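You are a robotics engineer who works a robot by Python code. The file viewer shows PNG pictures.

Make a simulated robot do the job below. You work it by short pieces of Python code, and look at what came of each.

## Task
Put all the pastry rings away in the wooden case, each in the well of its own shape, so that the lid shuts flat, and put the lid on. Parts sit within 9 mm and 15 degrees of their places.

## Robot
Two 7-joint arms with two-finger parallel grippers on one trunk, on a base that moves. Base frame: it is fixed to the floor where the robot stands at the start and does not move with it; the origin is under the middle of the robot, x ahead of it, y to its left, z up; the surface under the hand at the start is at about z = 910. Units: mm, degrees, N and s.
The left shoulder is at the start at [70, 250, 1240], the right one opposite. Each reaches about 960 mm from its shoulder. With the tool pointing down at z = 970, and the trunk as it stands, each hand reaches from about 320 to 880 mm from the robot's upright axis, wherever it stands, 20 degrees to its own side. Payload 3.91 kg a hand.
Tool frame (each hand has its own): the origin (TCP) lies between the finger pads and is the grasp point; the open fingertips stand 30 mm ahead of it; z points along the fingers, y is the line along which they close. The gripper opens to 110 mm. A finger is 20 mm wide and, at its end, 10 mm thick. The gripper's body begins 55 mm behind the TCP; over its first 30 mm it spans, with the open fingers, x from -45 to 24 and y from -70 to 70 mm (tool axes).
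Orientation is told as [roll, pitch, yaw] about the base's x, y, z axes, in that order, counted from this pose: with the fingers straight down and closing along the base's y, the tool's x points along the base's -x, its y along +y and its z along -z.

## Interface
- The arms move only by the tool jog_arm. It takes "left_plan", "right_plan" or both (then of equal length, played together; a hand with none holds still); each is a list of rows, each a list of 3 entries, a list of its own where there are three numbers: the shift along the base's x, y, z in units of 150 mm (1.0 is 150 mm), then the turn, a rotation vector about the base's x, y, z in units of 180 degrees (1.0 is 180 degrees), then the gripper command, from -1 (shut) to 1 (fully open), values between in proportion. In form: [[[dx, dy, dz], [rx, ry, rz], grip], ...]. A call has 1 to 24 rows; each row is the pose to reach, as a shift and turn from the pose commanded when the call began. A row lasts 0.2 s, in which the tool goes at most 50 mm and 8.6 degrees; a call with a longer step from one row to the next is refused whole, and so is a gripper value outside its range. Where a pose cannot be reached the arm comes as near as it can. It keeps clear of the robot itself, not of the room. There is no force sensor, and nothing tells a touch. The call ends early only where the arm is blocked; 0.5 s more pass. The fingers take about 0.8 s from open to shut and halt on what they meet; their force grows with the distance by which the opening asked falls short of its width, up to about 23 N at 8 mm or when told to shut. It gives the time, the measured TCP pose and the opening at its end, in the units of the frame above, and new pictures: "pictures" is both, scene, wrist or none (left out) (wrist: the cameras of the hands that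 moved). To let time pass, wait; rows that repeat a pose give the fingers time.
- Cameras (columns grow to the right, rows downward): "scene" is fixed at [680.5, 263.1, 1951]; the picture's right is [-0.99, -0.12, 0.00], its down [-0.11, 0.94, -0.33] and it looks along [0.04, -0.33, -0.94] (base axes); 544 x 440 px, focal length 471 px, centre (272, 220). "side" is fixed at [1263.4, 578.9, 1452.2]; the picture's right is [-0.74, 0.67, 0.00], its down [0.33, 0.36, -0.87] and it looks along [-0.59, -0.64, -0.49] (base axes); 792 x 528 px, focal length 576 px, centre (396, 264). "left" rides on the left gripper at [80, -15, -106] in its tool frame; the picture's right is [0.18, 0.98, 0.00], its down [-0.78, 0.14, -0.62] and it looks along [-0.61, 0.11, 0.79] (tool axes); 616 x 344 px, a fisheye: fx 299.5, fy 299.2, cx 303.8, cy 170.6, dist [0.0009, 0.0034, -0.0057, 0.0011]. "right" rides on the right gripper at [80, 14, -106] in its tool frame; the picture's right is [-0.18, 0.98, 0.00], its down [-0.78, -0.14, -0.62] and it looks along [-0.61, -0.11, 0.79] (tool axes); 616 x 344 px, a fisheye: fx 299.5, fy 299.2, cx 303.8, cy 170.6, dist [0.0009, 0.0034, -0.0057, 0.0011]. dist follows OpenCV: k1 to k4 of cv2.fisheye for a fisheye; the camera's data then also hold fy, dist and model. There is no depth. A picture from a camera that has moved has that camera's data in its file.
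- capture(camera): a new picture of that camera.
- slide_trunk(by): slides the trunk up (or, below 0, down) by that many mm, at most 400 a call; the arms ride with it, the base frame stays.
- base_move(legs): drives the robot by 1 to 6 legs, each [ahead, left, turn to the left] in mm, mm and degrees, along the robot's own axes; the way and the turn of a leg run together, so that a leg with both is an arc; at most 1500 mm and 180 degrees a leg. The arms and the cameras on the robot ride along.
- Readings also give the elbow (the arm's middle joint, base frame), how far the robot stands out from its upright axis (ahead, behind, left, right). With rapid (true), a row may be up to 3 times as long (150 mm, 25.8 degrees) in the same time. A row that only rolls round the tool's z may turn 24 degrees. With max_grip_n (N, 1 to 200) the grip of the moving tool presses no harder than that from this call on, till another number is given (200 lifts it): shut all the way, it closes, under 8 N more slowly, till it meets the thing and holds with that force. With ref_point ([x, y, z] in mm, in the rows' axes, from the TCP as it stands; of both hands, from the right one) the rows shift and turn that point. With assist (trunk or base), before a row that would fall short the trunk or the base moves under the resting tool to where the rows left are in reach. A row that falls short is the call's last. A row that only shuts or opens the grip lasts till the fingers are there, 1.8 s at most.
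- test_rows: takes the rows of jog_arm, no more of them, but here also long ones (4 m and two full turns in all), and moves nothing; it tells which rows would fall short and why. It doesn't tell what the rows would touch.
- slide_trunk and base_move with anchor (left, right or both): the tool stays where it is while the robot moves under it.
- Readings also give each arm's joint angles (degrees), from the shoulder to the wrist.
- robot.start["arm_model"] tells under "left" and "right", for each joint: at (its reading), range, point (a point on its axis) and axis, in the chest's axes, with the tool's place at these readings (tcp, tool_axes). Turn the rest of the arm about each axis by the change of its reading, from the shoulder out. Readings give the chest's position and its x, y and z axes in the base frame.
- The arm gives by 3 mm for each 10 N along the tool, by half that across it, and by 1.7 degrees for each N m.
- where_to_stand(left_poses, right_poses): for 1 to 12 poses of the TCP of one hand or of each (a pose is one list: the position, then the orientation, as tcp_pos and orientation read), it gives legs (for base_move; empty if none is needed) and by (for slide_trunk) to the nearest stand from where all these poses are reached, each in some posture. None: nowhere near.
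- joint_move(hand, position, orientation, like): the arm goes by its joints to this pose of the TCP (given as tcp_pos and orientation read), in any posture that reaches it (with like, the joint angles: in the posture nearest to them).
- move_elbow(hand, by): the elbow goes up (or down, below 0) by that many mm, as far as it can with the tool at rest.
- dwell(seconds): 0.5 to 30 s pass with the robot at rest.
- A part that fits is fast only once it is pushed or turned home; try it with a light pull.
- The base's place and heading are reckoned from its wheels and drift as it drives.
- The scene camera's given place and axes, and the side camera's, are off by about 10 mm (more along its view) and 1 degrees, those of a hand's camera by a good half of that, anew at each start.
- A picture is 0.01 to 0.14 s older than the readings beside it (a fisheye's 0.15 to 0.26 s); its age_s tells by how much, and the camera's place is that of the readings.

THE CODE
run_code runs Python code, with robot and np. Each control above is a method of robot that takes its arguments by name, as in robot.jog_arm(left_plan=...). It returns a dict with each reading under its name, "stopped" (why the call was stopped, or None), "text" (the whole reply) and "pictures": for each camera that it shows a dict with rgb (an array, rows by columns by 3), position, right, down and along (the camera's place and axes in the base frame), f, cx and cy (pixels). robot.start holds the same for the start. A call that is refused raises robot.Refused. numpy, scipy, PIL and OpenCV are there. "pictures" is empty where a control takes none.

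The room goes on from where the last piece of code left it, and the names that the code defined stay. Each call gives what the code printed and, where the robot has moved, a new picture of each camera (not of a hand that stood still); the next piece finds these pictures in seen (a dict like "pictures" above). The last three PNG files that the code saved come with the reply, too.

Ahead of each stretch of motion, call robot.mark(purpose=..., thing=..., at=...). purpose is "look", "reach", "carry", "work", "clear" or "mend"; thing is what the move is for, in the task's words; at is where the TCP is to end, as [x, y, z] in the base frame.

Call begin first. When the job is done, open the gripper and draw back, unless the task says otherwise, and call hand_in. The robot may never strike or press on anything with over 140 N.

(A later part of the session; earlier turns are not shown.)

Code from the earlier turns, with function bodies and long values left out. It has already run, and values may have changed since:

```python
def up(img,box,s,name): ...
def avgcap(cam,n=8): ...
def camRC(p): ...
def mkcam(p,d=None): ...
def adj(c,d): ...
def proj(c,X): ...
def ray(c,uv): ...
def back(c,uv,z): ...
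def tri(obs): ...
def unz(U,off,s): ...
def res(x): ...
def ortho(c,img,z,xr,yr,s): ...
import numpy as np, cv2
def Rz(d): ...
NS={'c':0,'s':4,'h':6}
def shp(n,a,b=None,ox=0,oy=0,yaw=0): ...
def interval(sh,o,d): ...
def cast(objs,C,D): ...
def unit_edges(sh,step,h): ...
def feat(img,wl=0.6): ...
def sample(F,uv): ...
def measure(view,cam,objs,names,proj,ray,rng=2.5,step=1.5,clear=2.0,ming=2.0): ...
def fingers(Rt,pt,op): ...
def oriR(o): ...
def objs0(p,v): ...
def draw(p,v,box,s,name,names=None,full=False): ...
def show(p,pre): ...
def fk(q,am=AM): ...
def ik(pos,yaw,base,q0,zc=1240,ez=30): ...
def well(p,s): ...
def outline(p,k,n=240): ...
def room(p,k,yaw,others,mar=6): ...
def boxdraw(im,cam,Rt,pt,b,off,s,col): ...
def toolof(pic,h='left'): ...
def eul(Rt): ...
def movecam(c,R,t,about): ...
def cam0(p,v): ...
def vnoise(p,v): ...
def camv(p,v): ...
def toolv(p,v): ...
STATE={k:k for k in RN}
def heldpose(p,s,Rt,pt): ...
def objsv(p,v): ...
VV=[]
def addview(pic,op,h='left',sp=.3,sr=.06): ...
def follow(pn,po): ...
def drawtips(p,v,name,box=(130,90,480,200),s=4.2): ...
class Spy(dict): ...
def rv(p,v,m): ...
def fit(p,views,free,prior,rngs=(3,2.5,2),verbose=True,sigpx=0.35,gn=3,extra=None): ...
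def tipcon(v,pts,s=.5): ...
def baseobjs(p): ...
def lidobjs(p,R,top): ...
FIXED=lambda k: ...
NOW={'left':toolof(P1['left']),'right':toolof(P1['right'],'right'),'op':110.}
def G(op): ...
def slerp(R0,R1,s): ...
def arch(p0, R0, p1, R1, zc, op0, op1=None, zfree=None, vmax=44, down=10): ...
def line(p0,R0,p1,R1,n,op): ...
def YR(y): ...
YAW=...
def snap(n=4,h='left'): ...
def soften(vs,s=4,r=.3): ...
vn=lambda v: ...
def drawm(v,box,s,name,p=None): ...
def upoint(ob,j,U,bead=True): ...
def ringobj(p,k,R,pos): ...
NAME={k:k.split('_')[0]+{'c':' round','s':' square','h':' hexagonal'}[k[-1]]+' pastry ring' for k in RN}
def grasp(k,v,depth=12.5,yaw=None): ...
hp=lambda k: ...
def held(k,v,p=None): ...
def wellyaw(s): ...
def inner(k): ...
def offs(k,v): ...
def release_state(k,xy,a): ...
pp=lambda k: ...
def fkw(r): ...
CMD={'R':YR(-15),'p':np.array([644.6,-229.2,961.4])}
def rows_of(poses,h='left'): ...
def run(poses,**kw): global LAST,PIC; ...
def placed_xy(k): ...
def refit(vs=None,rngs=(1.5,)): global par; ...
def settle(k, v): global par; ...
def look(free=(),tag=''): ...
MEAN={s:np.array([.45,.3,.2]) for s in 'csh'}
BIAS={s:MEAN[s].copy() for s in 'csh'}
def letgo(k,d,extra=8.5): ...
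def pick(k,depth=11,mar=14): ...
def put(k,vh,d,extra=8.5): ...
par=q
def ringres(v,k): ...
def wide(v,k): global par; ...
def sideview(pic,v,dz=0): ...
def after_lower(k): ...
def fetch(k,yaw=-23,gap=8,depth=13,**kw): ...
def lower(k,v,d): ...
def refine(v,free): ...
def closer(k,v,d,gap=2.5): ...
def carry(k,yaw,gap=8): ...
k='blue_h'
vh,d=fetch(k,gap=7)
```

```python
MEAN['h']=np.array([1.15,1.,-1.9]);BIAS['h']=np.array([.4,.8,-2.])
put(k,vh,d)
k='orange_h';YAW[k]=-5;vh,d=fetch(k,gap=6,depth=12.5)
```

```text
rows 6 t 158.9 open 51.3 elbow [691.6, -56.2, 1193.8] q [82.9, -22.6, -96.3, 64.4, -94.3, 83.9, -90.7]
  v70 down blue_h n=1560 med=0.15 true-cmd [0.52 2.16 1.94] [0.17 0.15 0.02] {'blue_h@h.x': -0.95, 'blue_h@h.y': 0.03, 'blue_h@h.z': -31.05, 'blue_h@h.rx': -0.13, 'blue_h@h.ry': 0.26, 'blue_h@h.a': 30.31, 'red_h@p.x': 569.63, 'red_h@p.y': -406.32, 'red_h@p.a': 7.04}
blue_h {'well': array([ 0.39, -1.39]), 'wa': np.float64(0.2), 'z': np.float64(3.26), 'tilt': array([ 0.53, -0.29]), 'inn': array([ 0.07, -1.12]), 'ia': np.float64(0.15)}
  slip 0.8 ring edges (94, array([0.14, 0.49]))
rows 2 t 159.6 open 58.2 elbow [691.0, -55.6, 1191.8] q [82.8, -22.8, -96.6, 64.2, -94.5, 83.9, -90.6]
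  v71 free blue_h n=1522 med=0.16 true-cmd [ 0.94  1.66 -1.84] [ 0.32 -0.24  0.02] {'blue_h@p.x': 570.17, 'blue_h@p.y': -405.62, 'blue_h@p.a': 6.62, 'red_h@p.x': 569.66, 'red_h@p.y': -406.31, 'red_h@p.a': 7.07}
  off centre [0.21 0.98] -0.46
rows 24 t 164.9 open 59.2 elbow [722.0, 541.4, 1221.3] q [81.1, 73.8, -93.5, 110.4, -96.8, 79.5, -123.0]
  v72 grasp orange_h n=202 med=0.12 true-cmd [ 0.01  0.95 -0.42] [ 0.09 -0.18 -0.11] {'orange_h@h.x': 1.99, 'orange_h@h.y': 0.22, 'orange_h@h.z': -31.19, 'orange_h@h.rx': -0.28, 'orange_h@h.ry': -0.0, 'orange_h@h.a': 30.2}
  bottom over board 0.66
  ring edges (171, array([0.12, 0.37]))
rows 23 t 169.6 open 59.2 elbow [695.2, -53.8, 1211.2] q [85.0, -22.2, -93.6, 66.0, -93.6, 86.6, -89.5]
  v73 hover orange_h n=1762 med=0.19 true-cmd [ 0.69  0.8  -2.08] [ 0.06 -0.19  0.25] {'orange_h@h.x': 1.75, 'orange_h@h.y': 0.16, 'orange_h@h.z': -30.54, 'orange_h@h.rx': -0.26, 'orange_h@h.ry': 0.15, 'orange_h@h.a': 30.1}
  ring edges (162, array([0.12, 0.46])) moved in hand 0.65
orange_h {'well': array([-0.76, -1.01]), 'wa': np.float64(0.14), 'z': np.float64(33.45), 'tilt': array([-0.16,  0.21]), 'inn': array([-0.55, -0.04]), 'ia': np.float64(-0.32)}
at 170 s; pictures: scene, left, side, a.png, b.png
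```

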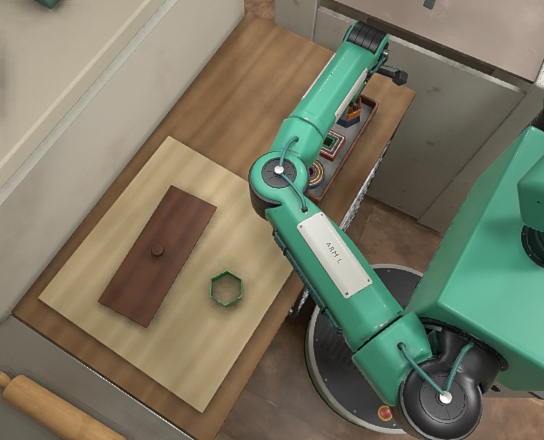

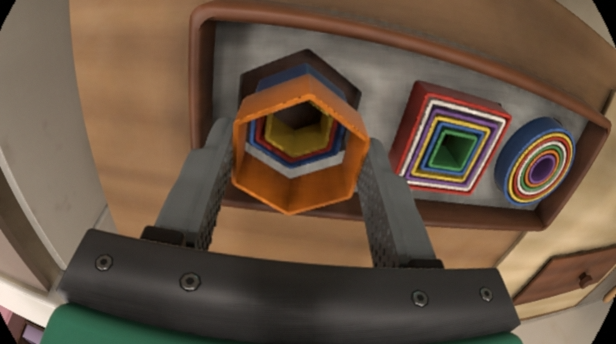

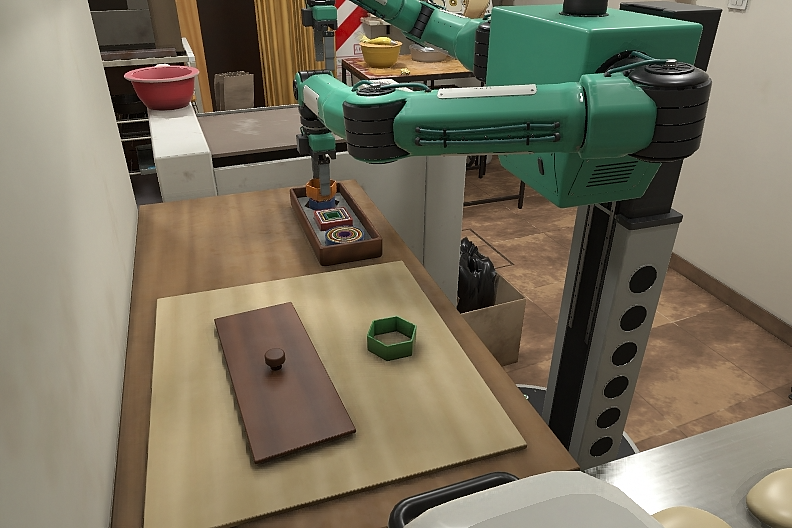

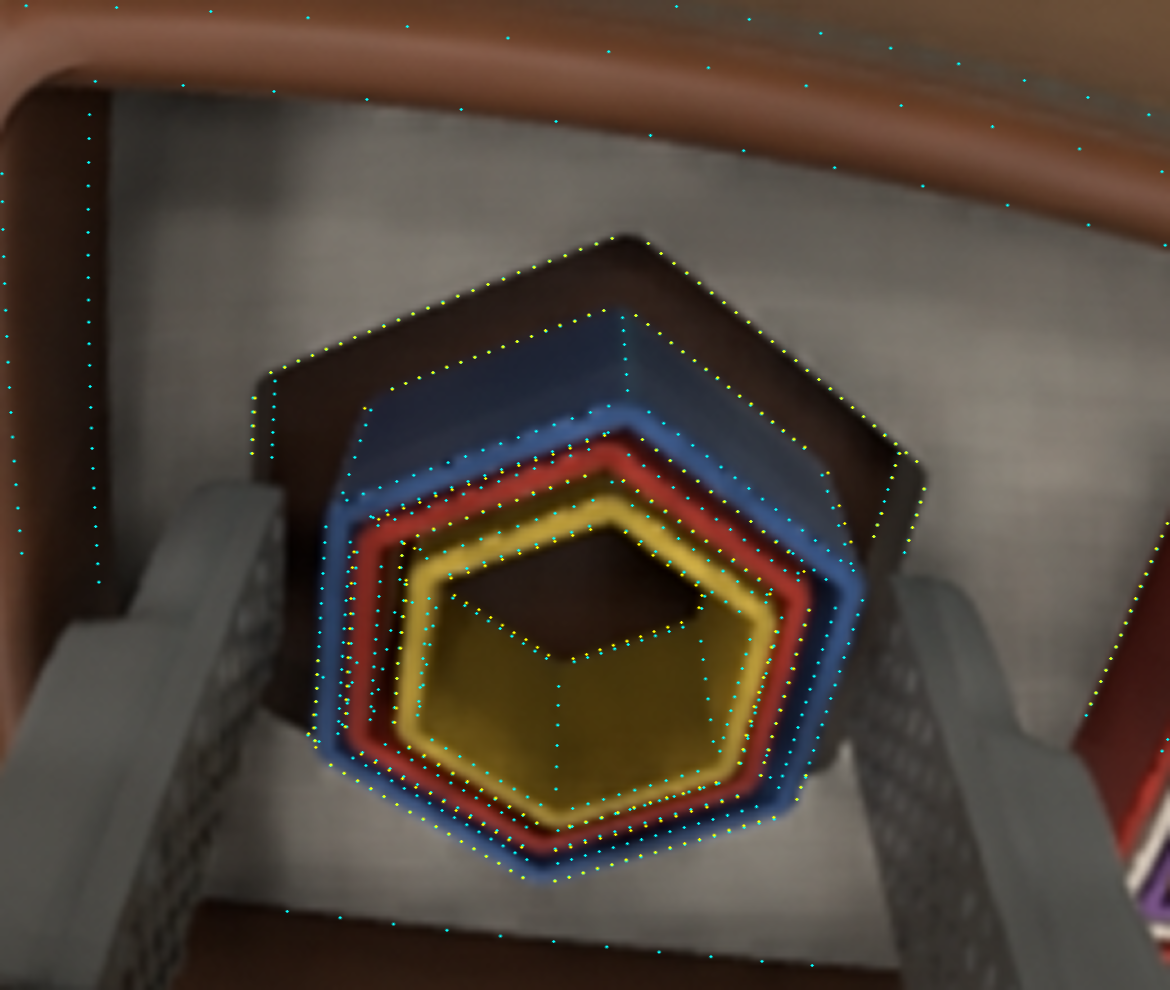

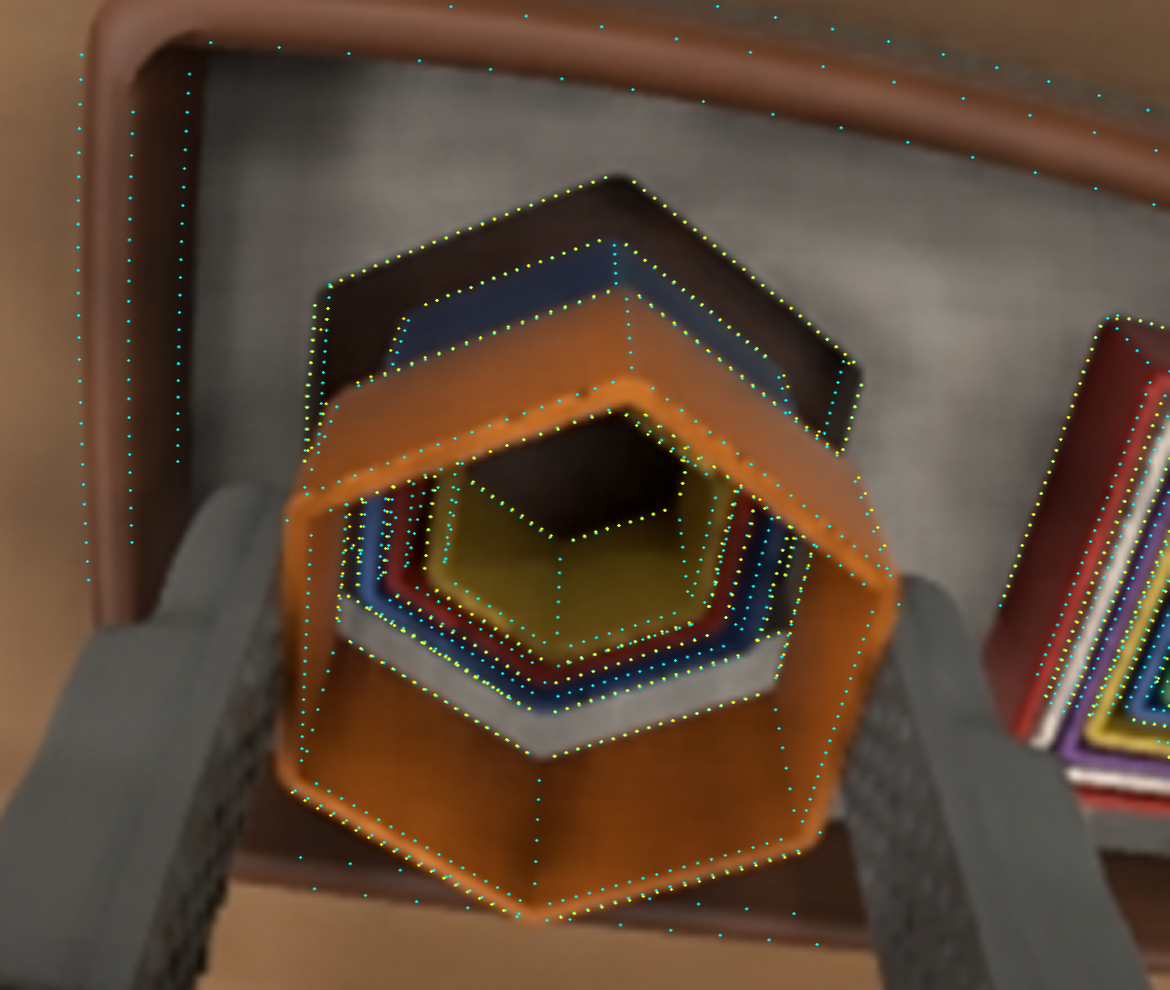

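```python
MEAN['h']=np.array([1.0,1.25,-1.9]);BIAS['h']=np.array([.5,.9,-2.])
put(k,vh,d)
k='green_h';YAW[k]=-24;vh,d=fetch(k,gap=6,depth=12)
```

```text
rows 6 t 171.3 open 59.2 elbow [691.3, -57.7, 1194.0] q [82.3, -22.7, -96.2, 64.6, -95.1, 84.2, -90.4]
  v74 down orange_h n=1617 med=0.16 true-cmd [ 0.34  0.88 -2.29] [ 0.34 -0.01 -0.4 ] {'orange_h@h.x': 1.36, 'orange_h@h.y': 0.1, 'orange_h@h.z': -30.07, 'orange_h@h.rx': -0.24, 'orange_h@h.ry': 0.8, 'orange_h@h.a': 30.13, 'blue_h@p.x': 570.04, 'blue_h@p.y': -405.71, 'blue_h@p.a': 6.37}
orange_h {'well': array([ 1.29, -0.11]), 'wa': np.float64(0.62), 'z': np.float64(-0.0), 'tilt': array([ 0.7 , -0.37]), 'inn': array([1.38, 0.78]), 'ia': np.float64(-0.09)}
  slip 1.12 ring edges (120, array([0.25, 0.76]))
rows 1 t 171.8 open 66.2 elbow [691.3, -57.7, 1194.0] q [82.3, -22.8, -96.2, 64.6, -95.0, 84.2, -90.0]
  v75 free orange_h n=1580 med=0.18 true-cmd [ 0.08  0.84 -2.46] [ 0.22 -0.18  0.08] {'orange_h@p.x': 568.59, 'orange_h@p.y': -406.18, 'orange_h@p.a': 6.67, 'blue_h@p.x': 570.04, 'blue_h@p.y': -405.59, 'blue_h@p.a': 6.4}
  off centre [-1.37  0.41] -0.42
rows 19 t 176.8 open 67.2 elbow [794.2, 442.4, 1212.3] q [84.5, 55.8, -98.2, 123.8, -99.7, 81.2, -109.6]
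  v76 grasp green_h n=212 med=0.11 true-cmd [-0.6   1.3  -1.46] [ 0.07  0.09 -0.12] {'green_h@h.x': 2.0, 'green_h@h.y': 0.17, 'green_h@h.z': -30.92, 'green_h@h.rx': -0.16, 'green_h@h.ry': -0.29, 'green_h@h.a': 30.1}
  bottom over board 0.38
  ring edges (181, array([0.12, 0.33]))
rows 19 t 181.4 open 67.2 elbow [694.1, -53.7, 1209.9] q [85.3, -22.1, -94.0, 66.4, -93.1, 86.2, -89.4]
  v77 hover green_h n=1822 med=0.21 true-cmd [ 1.28  2.6  -2.37] [-0.17 -0.38 -0.07] {'green_h@h.x': 1.81, 'green_h@h.y': 0.16, 'green_h@h.z': -30.29, 'green_h@h.rx': -0.13, 'green_h@h.ry': -0.01, 'green_h@h.a': 30.12}
  ring edges (202, array([0.11, 0.5 ])) moved in hand 0.63
0 175 [np.float64(1.72), np.float64(0.14), np.float64(-30.11), np.float64(-0.09), np.float64(0.08), np.float64(30.13)]
-3 72 [np.float64(0.86), np.float64(-0.78), np.float64(-31.74), np.float64(3.07), np.float64(0.35), np.float64(30.98)]
-6 46 [np.float64(1.34), np.float64(0.58), np.float64(-38.86), np.float64(-0.22), np.float64(1.42), np.float64(29.86)]
-9 30 [np.float64(-0.14), np.float64(-0.37), np.float64(-41.31), np.float64(-2.73), np.float64(6.47), np.float64(29.84)]
v77 n=1830 med=0.19
true-cmd [ 1.28  2.5  -2.5 ] [-0.07 -0.31 -0.09] {'green_h@h.x': np.float64(1.72), 'green_h@h.y': np.float64(0.14), 'green_h@h.z': np.float64(-30.12), 'green_h@h.rx': np.float64(-0.09), 'green_h@h.ry': np.float64(0.08), 'green_h@h.a': np.float64(30.14)} (201, array([0.1 , 0.54]))
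green_h {'well': array([ 0.7 , -2.08]), 'wa': np.float64(0.31), 'z': np.float64(33.84), 'tilt': array([-0.2 ,  0.13]), 'inn': array([-1.12, -1.72]), 'ia': np.float64(0.17)}
at 181 s; pictures: scene, left, side, a.png, b.png
```

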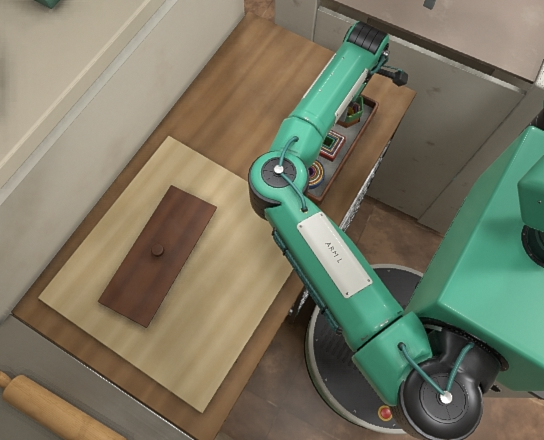

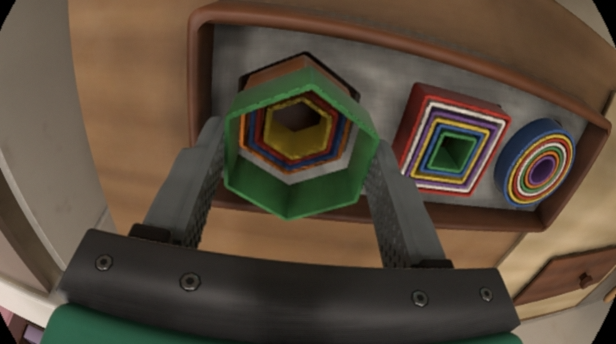

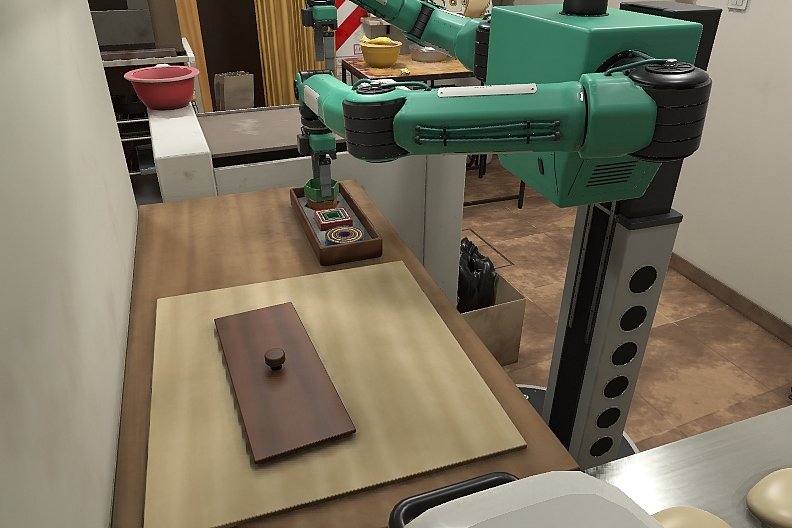

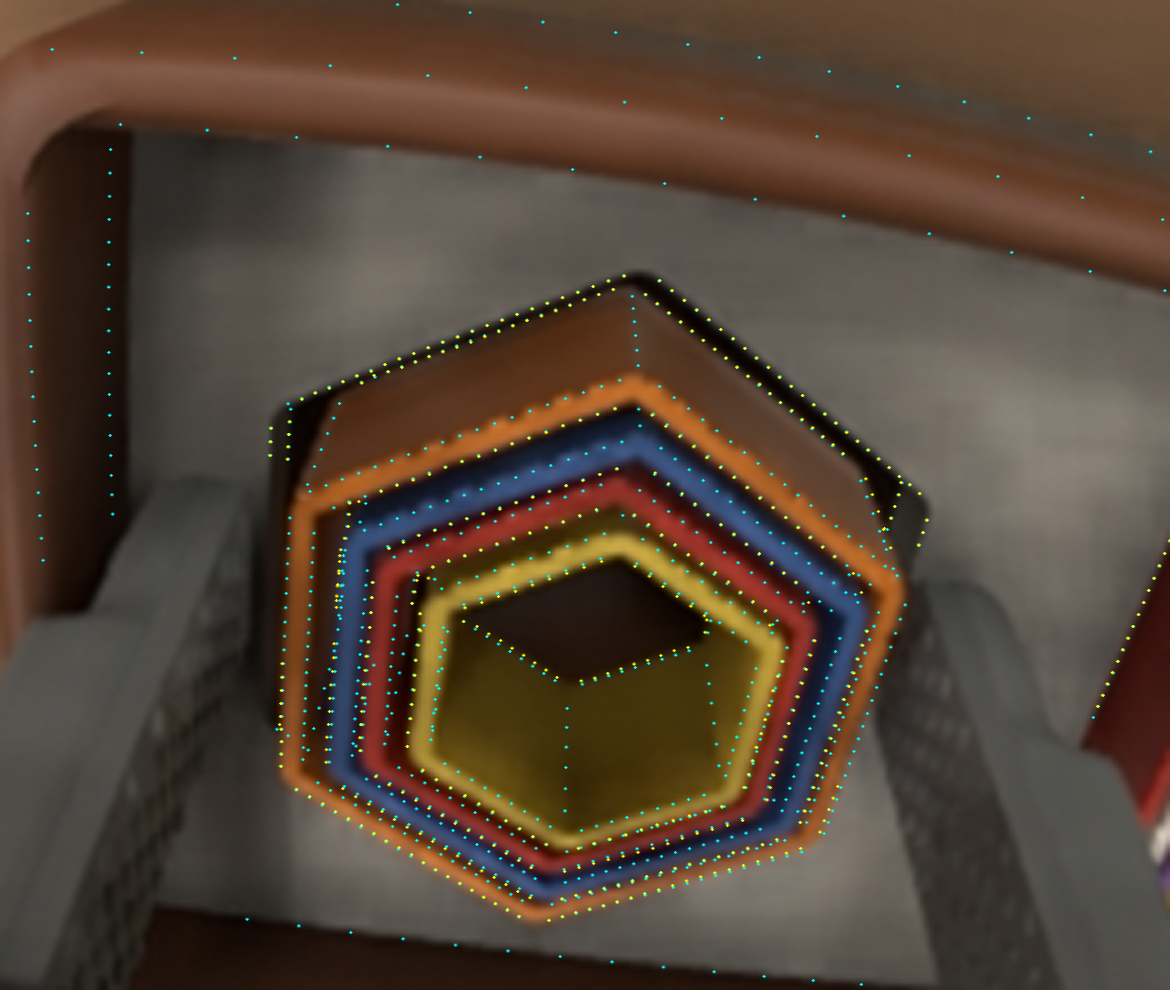

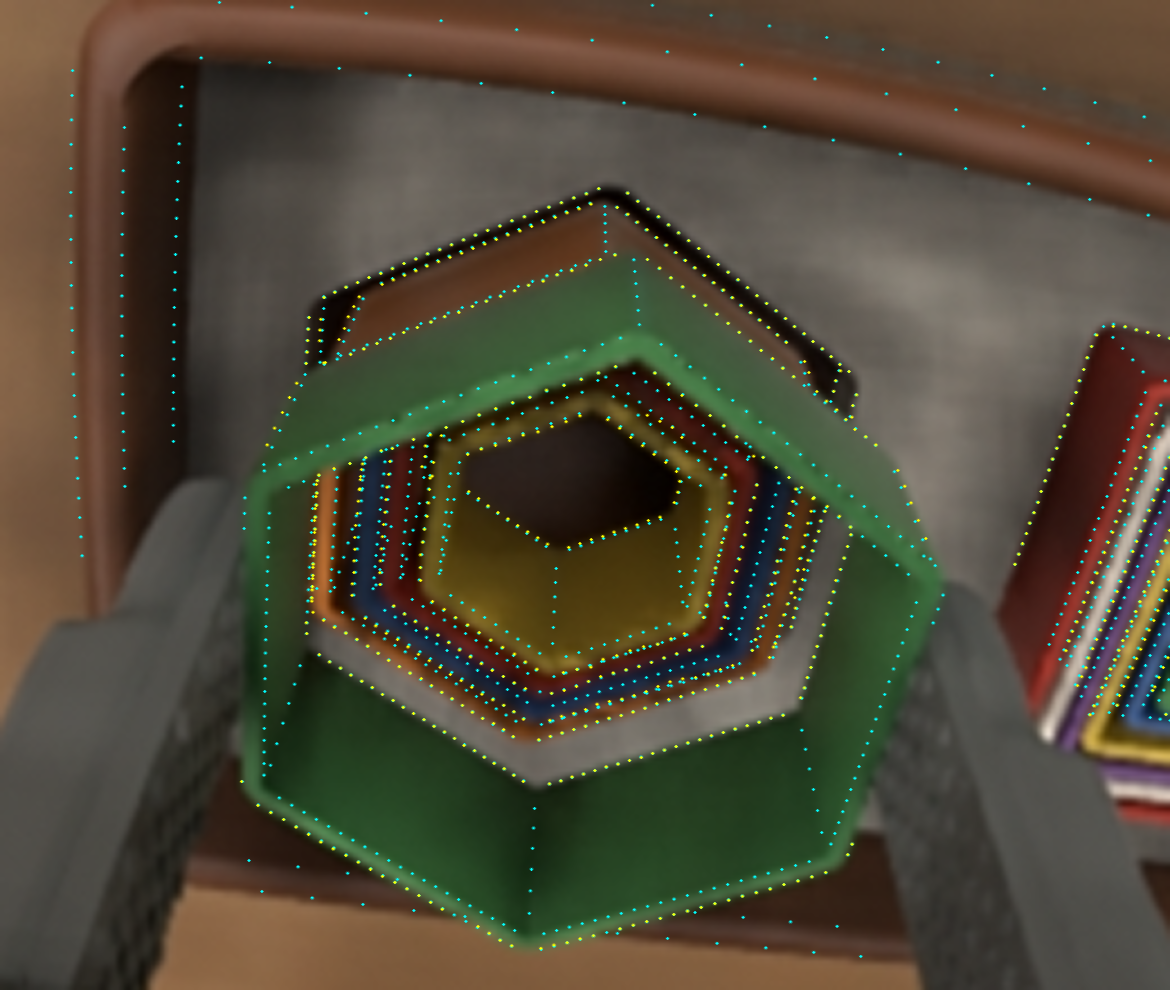

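```python
MEAN['h']=np.array([.8,1.25,-2.1])
d['inn']=d['inn']+[.3,0]
vh,d=closer(k,vh,d)
```

```text
rows 3 t 182.1 open 67.2 elbow [694.9, -54.7, 1209.6] q [85.0, -22.3, -94.4, 66.1, -93.3, 85.9, -89.5]
  v78 hover green_h n=1824 med=0.19 true-cmd [ 1.74  3.32 -1.68] [-0.02 -0.14 -0.26] {'green_h@h.x': 1.71, 'green_h@h.y': 0.14, 'green_h@h.z': -30.08, 'green_h@h.rx': -0.11, 'green_h@h.ry': 0.08, 'green_h@h.a': 30.13}
green_h {'well': array([ 0.95, -1.84]), 'wa': np.float64(0.32), 'z': np.float64(30.46), 'tilt': array([-0.03,  0.09]), 'inn': array([-0.87, -1.48]), 'ia': np.float64(0.17)}
at 182 s; pictures: scene, left, side, b.png
```

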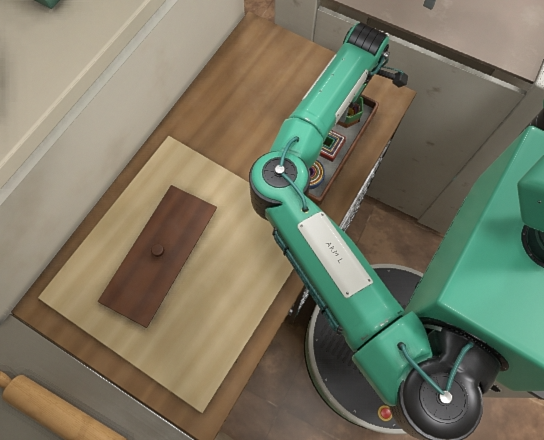

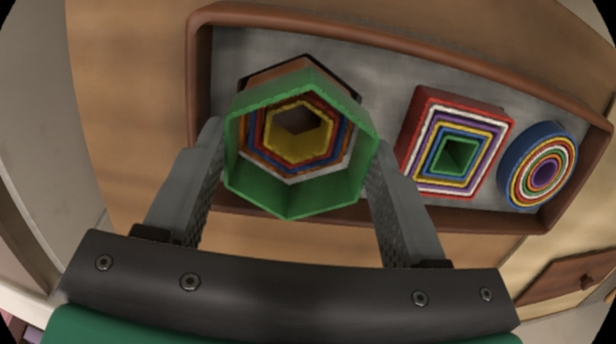

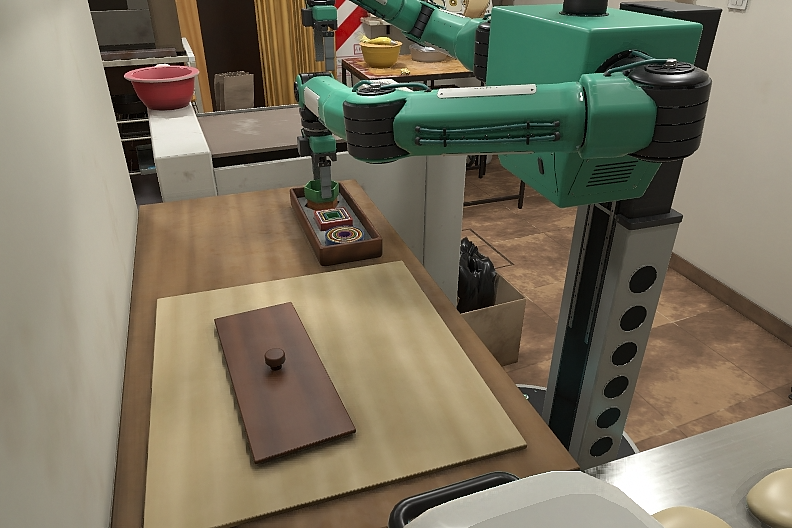

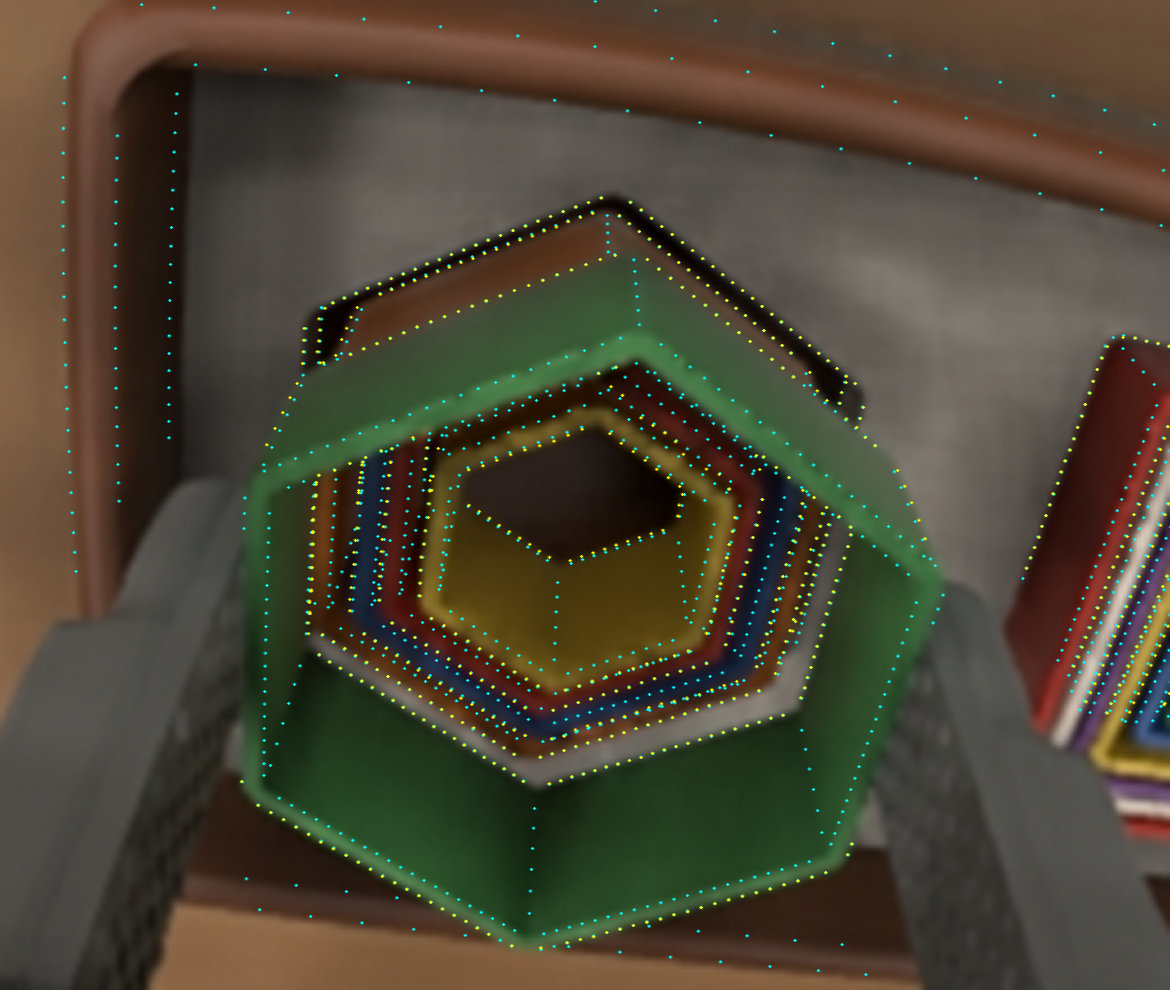

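```python
R0,p0=CMD['R'],CMD['p'].copy();dev=(toolv(par,vh)[1]-p0)-MEAN['h'];e=d['inn']+.33*dev[:2];R1=Rz(.17)@R0;op=NOW['cmd'];print(e)
pl=[(p0+np.r_[e,-1],R1,op),(p0+np.r_[e,-6],R1,op),(p0+np.r_[e+[.6,0],-11],R1,op)]
robot.mark(purpose='carry',thing=NAME[k],at=(p0-[0,0,30]).round().tolist())
run(pl+pl[-1:]);vh,d=after_lower(k);drawm(vh,(170,10,430,230),4.5,'b.png')
```

```text
[-0.55679714 -0.79666356]
rows 4 t 183.1 open 67.2 elbow [690.2, -54.1, 1204.6] q [84.0, -22.8, -95.2, 65.1, -93.8, 85.0, -89.8]
  v79 down green_h n=1753 med=0.18 true-cmd [ 0.81  1.86 -0.74] [ 0.1   0.   -0.38] {'green_h@h.x': 1.6, 'green_h@h.y': 0.22, 'green_h@h.z': -29.85, 'green_h@h.rx': 0.15, 'green_h@h.ry': 0.08, 'green_h@h.a': 30.15, 'orange_h@p.x': 568.41, 'orange_h@p.y': -406.21, 'orange_h@p.a': 6.77}
green_h {'well': array([1.91, 0.23]), 'wa': np.float64(0.24), 'z': np.float64(20.53), 'tilt': array([-0.04, -0.14]), 'inn': array([0.37, 0.62]), 'ia': np.float64(-0.08)}
  slip 0.26 ring edges (119, array([0.15, 0.97]))
at 183 s; pictures: scene, left, side, b.png
```

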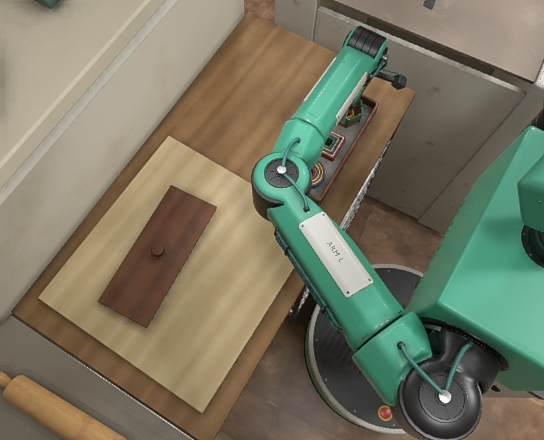

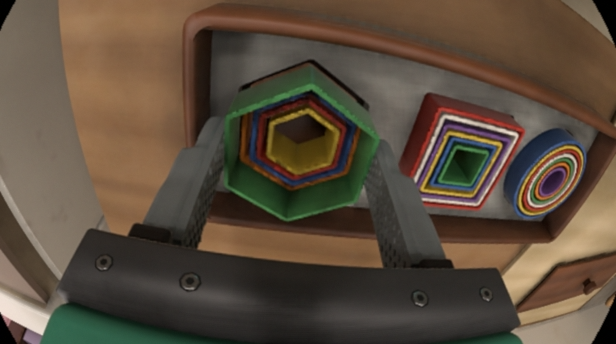

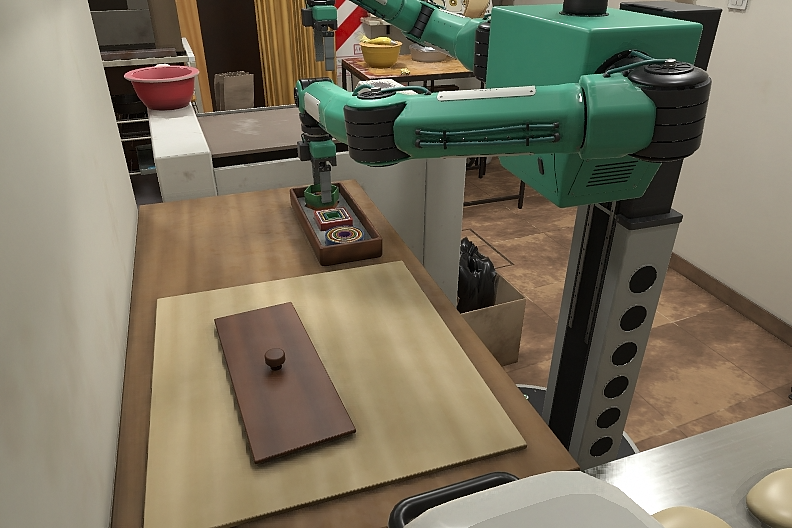

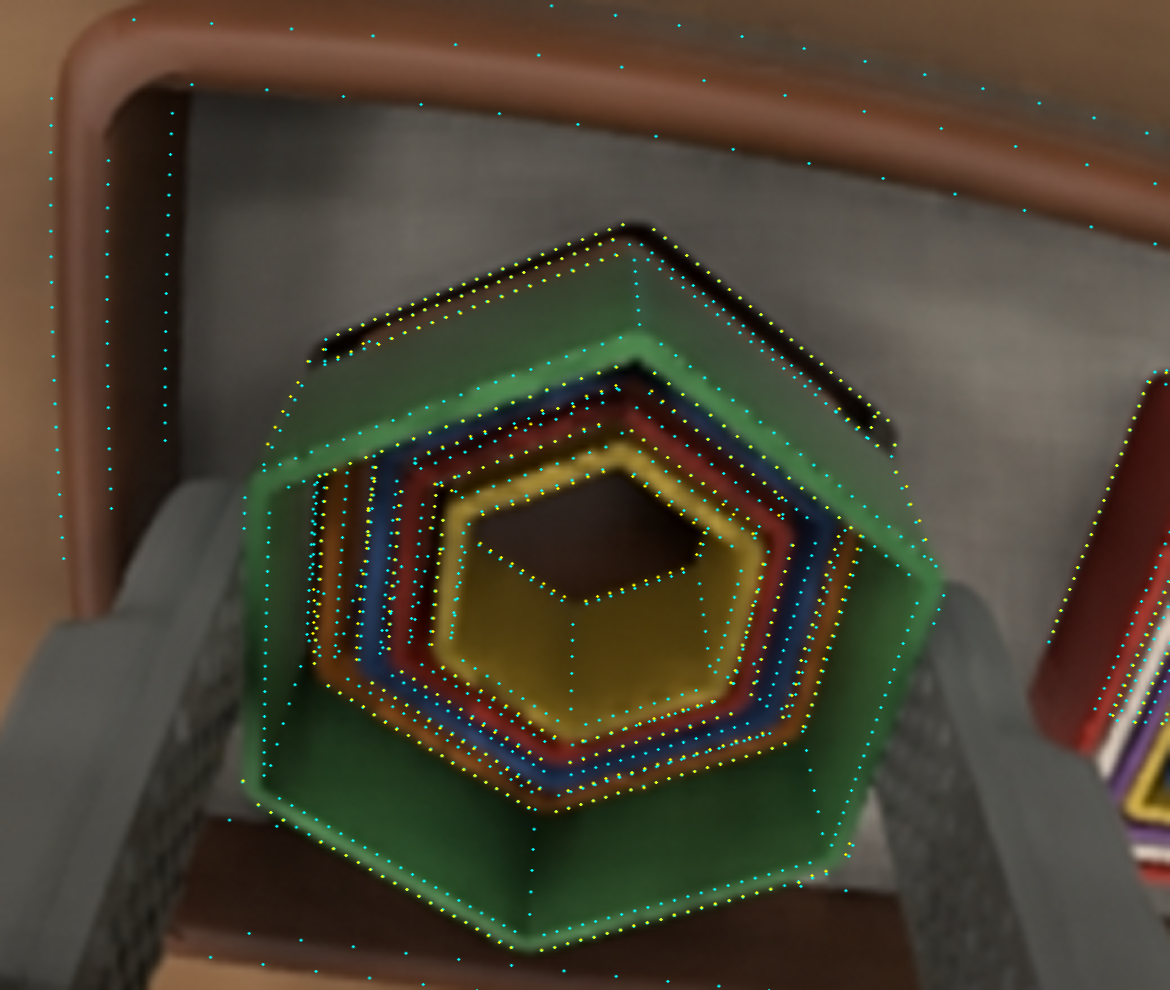

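```python
R0,p0=CMD['R'],CMD['p'].copy();dev=(toolv(par,vh)[1]-p0)-MEAN['h'];e=d['well']+.5*dev[:2];Z=d['z']-.8*dev[2]+.2;R1=Rz(.2)@R0
pl=[(p0+np.r_[e,-z],R1,op) for z in(2.5,9,15,Z-1,Z)]
robot.mark(purpose='carry',thing=NAME[k],at=pl[-1][0].round().tolist())
run(pl);vd,d2=after_lower(k);drawm(vd,(170,10,430,230),4.5,'a.png')
```

```text
rows 5 t 184.4 open 67.2 elbow [688.7, -54.6, 1192.9] q [82.5, -22.9, -96.5, 64.1, -94.6, 83.8, -90.0]
  v80 down green_h n=1641 med=0.16 true-cmd [ 0.38  0.92 -0.79] [ 0.17  0.02 -0.14] {'green_h@h.x': 2.32, 'green_h@h.y': 0.11, 'green_h@h.z': -30.84, 'green_h@h.rx': -0.26, 'green_h@h.ry': -0.34, 'green_h@h.a': 30.18, 'orange_h@p.x': 569.47, 'orange_h@p.y': -407.15, 'orange_h@p.a': 7.17}
green_h {'well': array([0.25, 0.85]), 'wa': np.float64(-0.22), 'z': np.float64(0.4), 'tilt': array([ 0.31, -0.  ]), 'inn': array([-0.23,  0.29]), 'ia': np.float64(-0.13)}
  slip 0.87 ring edges (89, array([0.11, 0.29]))
at 184 s; pictures: scene, left, side, a.png
```

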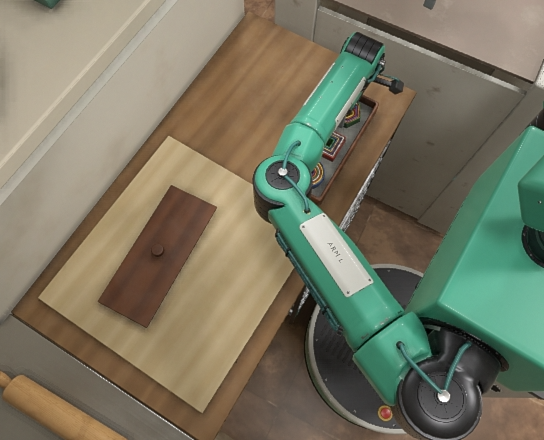

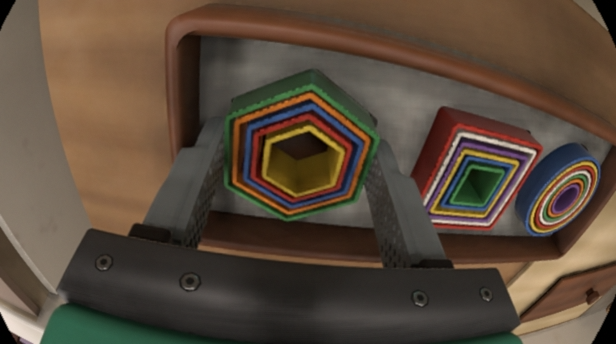

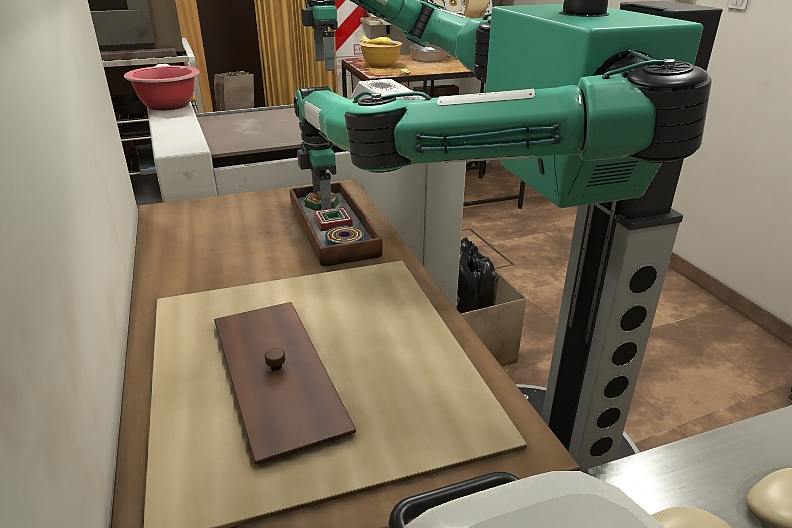

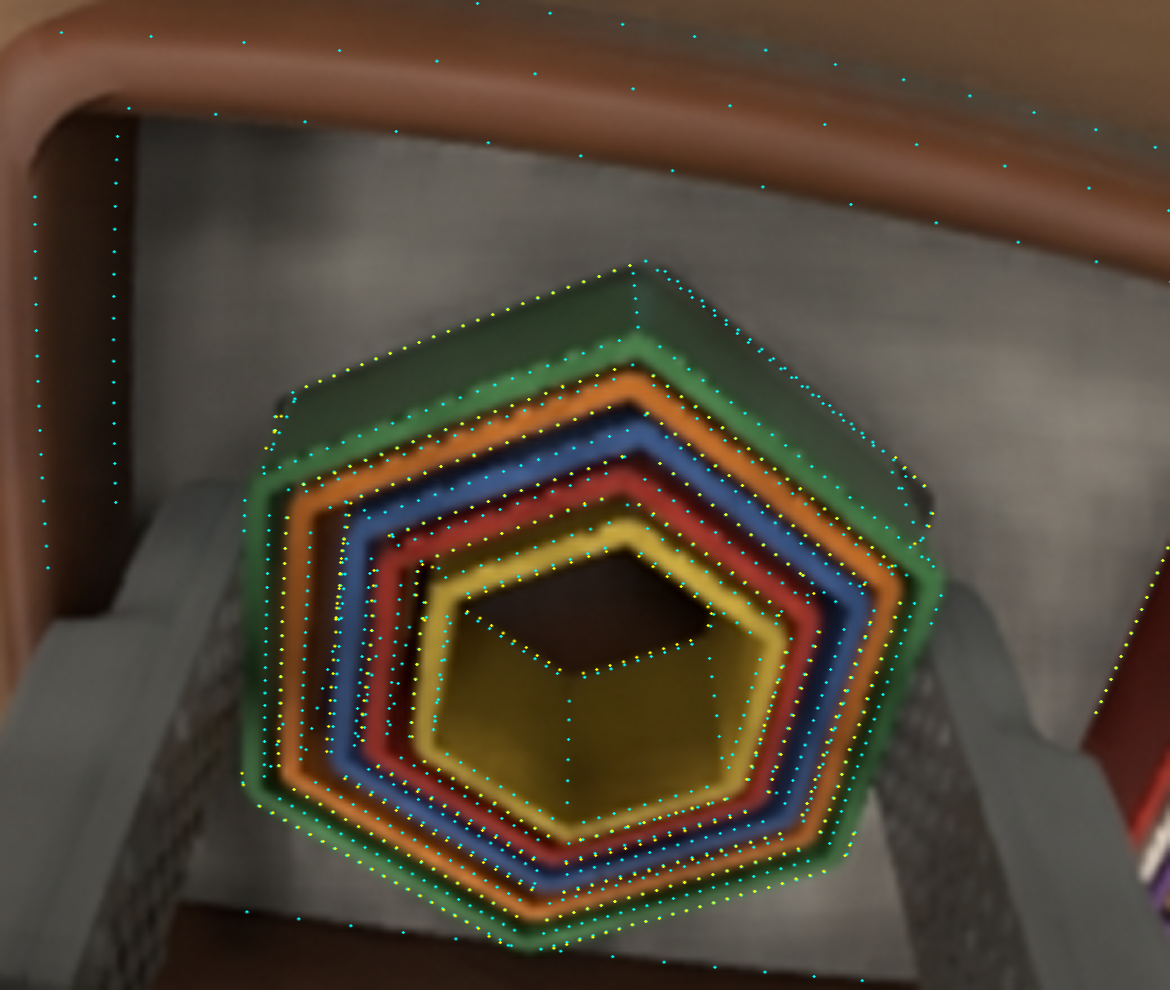

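```python
vf=letgo(k,d2,7)
# the case's inner walls, where they meet the plate
def objs_in(p,v):
    o=objsv(p,v);R=Rz(p['case.a']);c=np.array([p['case.x'],p['case.y'],0])+R@[p['in.x'],p['in.y'],0];R=Rz(p['case.a']+p['in.a']);W,L=p['in.W']/2,p['in.L']/2
    o['case']=dict(R=R,p=c+[0,0,p['case.zp']],h=p['case.r'],sh=[shp(4,W+6,L+6),shp(4,W,L)])
    o['plate']=dict(o['plate']);o['plate']['sh']=[shp(4,W+4,L+4)]+o['plate']['sh'][1:]
    return o
par.update({'in.x':0,'in.y':1.5,'in.a':0,'in.W':110,'in.L':297})
cv=[dict(v) for v in VV if v.get('tag','').startswith(('hover','free')) and v['w']>.1 and v['c']=='left'][::2]
for v in cv: v['objs']=objs_in;v['names']=['case'];v['step']=4
_m=measure
def measure(*a,**kw):
    out=_m(*a,**kw);res=[]
    for e in out:
        if e['k']=='case':
            if e['j']!=1: continue
            m=e['U'][:,2]==0
            if not m.any(): continue
            e={a_:(b[m] if isinstance(b,np.ndarray) else b) for a_,b in e.items()}
        res.append(e)
    return res
par=fit(par,cv,['in.x','in.y','in.a','in.W','in.L'],{'in.x':(0,.3),'in.W':(110,3)},rngs=(5,4,3,2),extra=[],verbose=False);show(par,['in.']);print(fit.sd)
measure=_m
U=np.vstack([e['U'] for v in cv for e in v['_M']]);print([(int((U[:,0]==s).sum()),int((U[:,1]==s).sum())) for s in(-1,1)])
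v=dict(VV[38]);v['objs']=objs_in;draw(par,v,(20,0,616,260),2.5,'a.png',names=['case'])
lv=[v for v in VV if v['c']=='left' and v['w']>.1 and any(e['k']=='lid' and len(e['U'])>25 for e in v.get('_M',[]))];print([(v['id'],v.get('tag')) for v in lv])
draw(par,VV[51],(0,0,616,260),2.4,'b.png',names=['lid','knob']);draw(par,VV[76],(0,0,616,260),2.4,'c.png',names=['lid','knob'])
```

```text
rows 1 t 184.9 open 73.1 elbow [693.9, -55.0, 1191.9] q [82.4, -22.9, -96.6, 64.1, -94.6, 83.7, -90.0]
  v81 free green_h n=1626 med=0.16 true-cmd [ 1.18  1.21 -1.96] [ 0.12  0.06 -0.2 ] {'green_h@p.x': 570.2, 'green_h@p.y': -407.78, 'green_h@p.a': 7.15, 'orange_h@p.x': 569.48, 'orange_h@p.y': -407.15, 'orange_h@p.a': 7.0}
  off centre [ 0.25 -1.18] 0.06
in. {'x': -0.02, 'y': -0.09, 'a': -0.04, 'W': 109.17, 'L': 293.15}
{'in.x': np.float64(0.2941757396723704), 'in.y': np.float64(0.027269510068964897), 'in.a': np.float64(0.016990228368711346), 'in.W': np.float64(0.5901036618076446), 'in.L': np.float64(0.0542351223088938)}
[(0, 107), (421, 181)]
[('v0', None), ('v2', None), ('v4', None), ('v15', 'grasp white_c'), ('v34', 'hover green_s'), ('v37', 'grasp blue_s'), ('v38', 'hover blue_s'), ('v41', 'grasp yellow_s'), ('v42', 'hover yellow_s'), ('v43', 'hover yellow_s'), ('v44', 'hover yellow_s'), ('v48', 'hover purple_s'), ('v51', 'grasp white_s'), ('v52', 'hover white_s'), ('v56', 'hover red_s'), ('v60', 'hover yellow_h'), ('v63', 'grasp red_h'), ('v64', 'hover red_h'), ('v65', 'hover red_h'), ('v68', 'grasp blue_h'), ('v78', 'hover green_h')]
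at 185 s; pictures: scene, left, side, a.png, b.png, c.png
```

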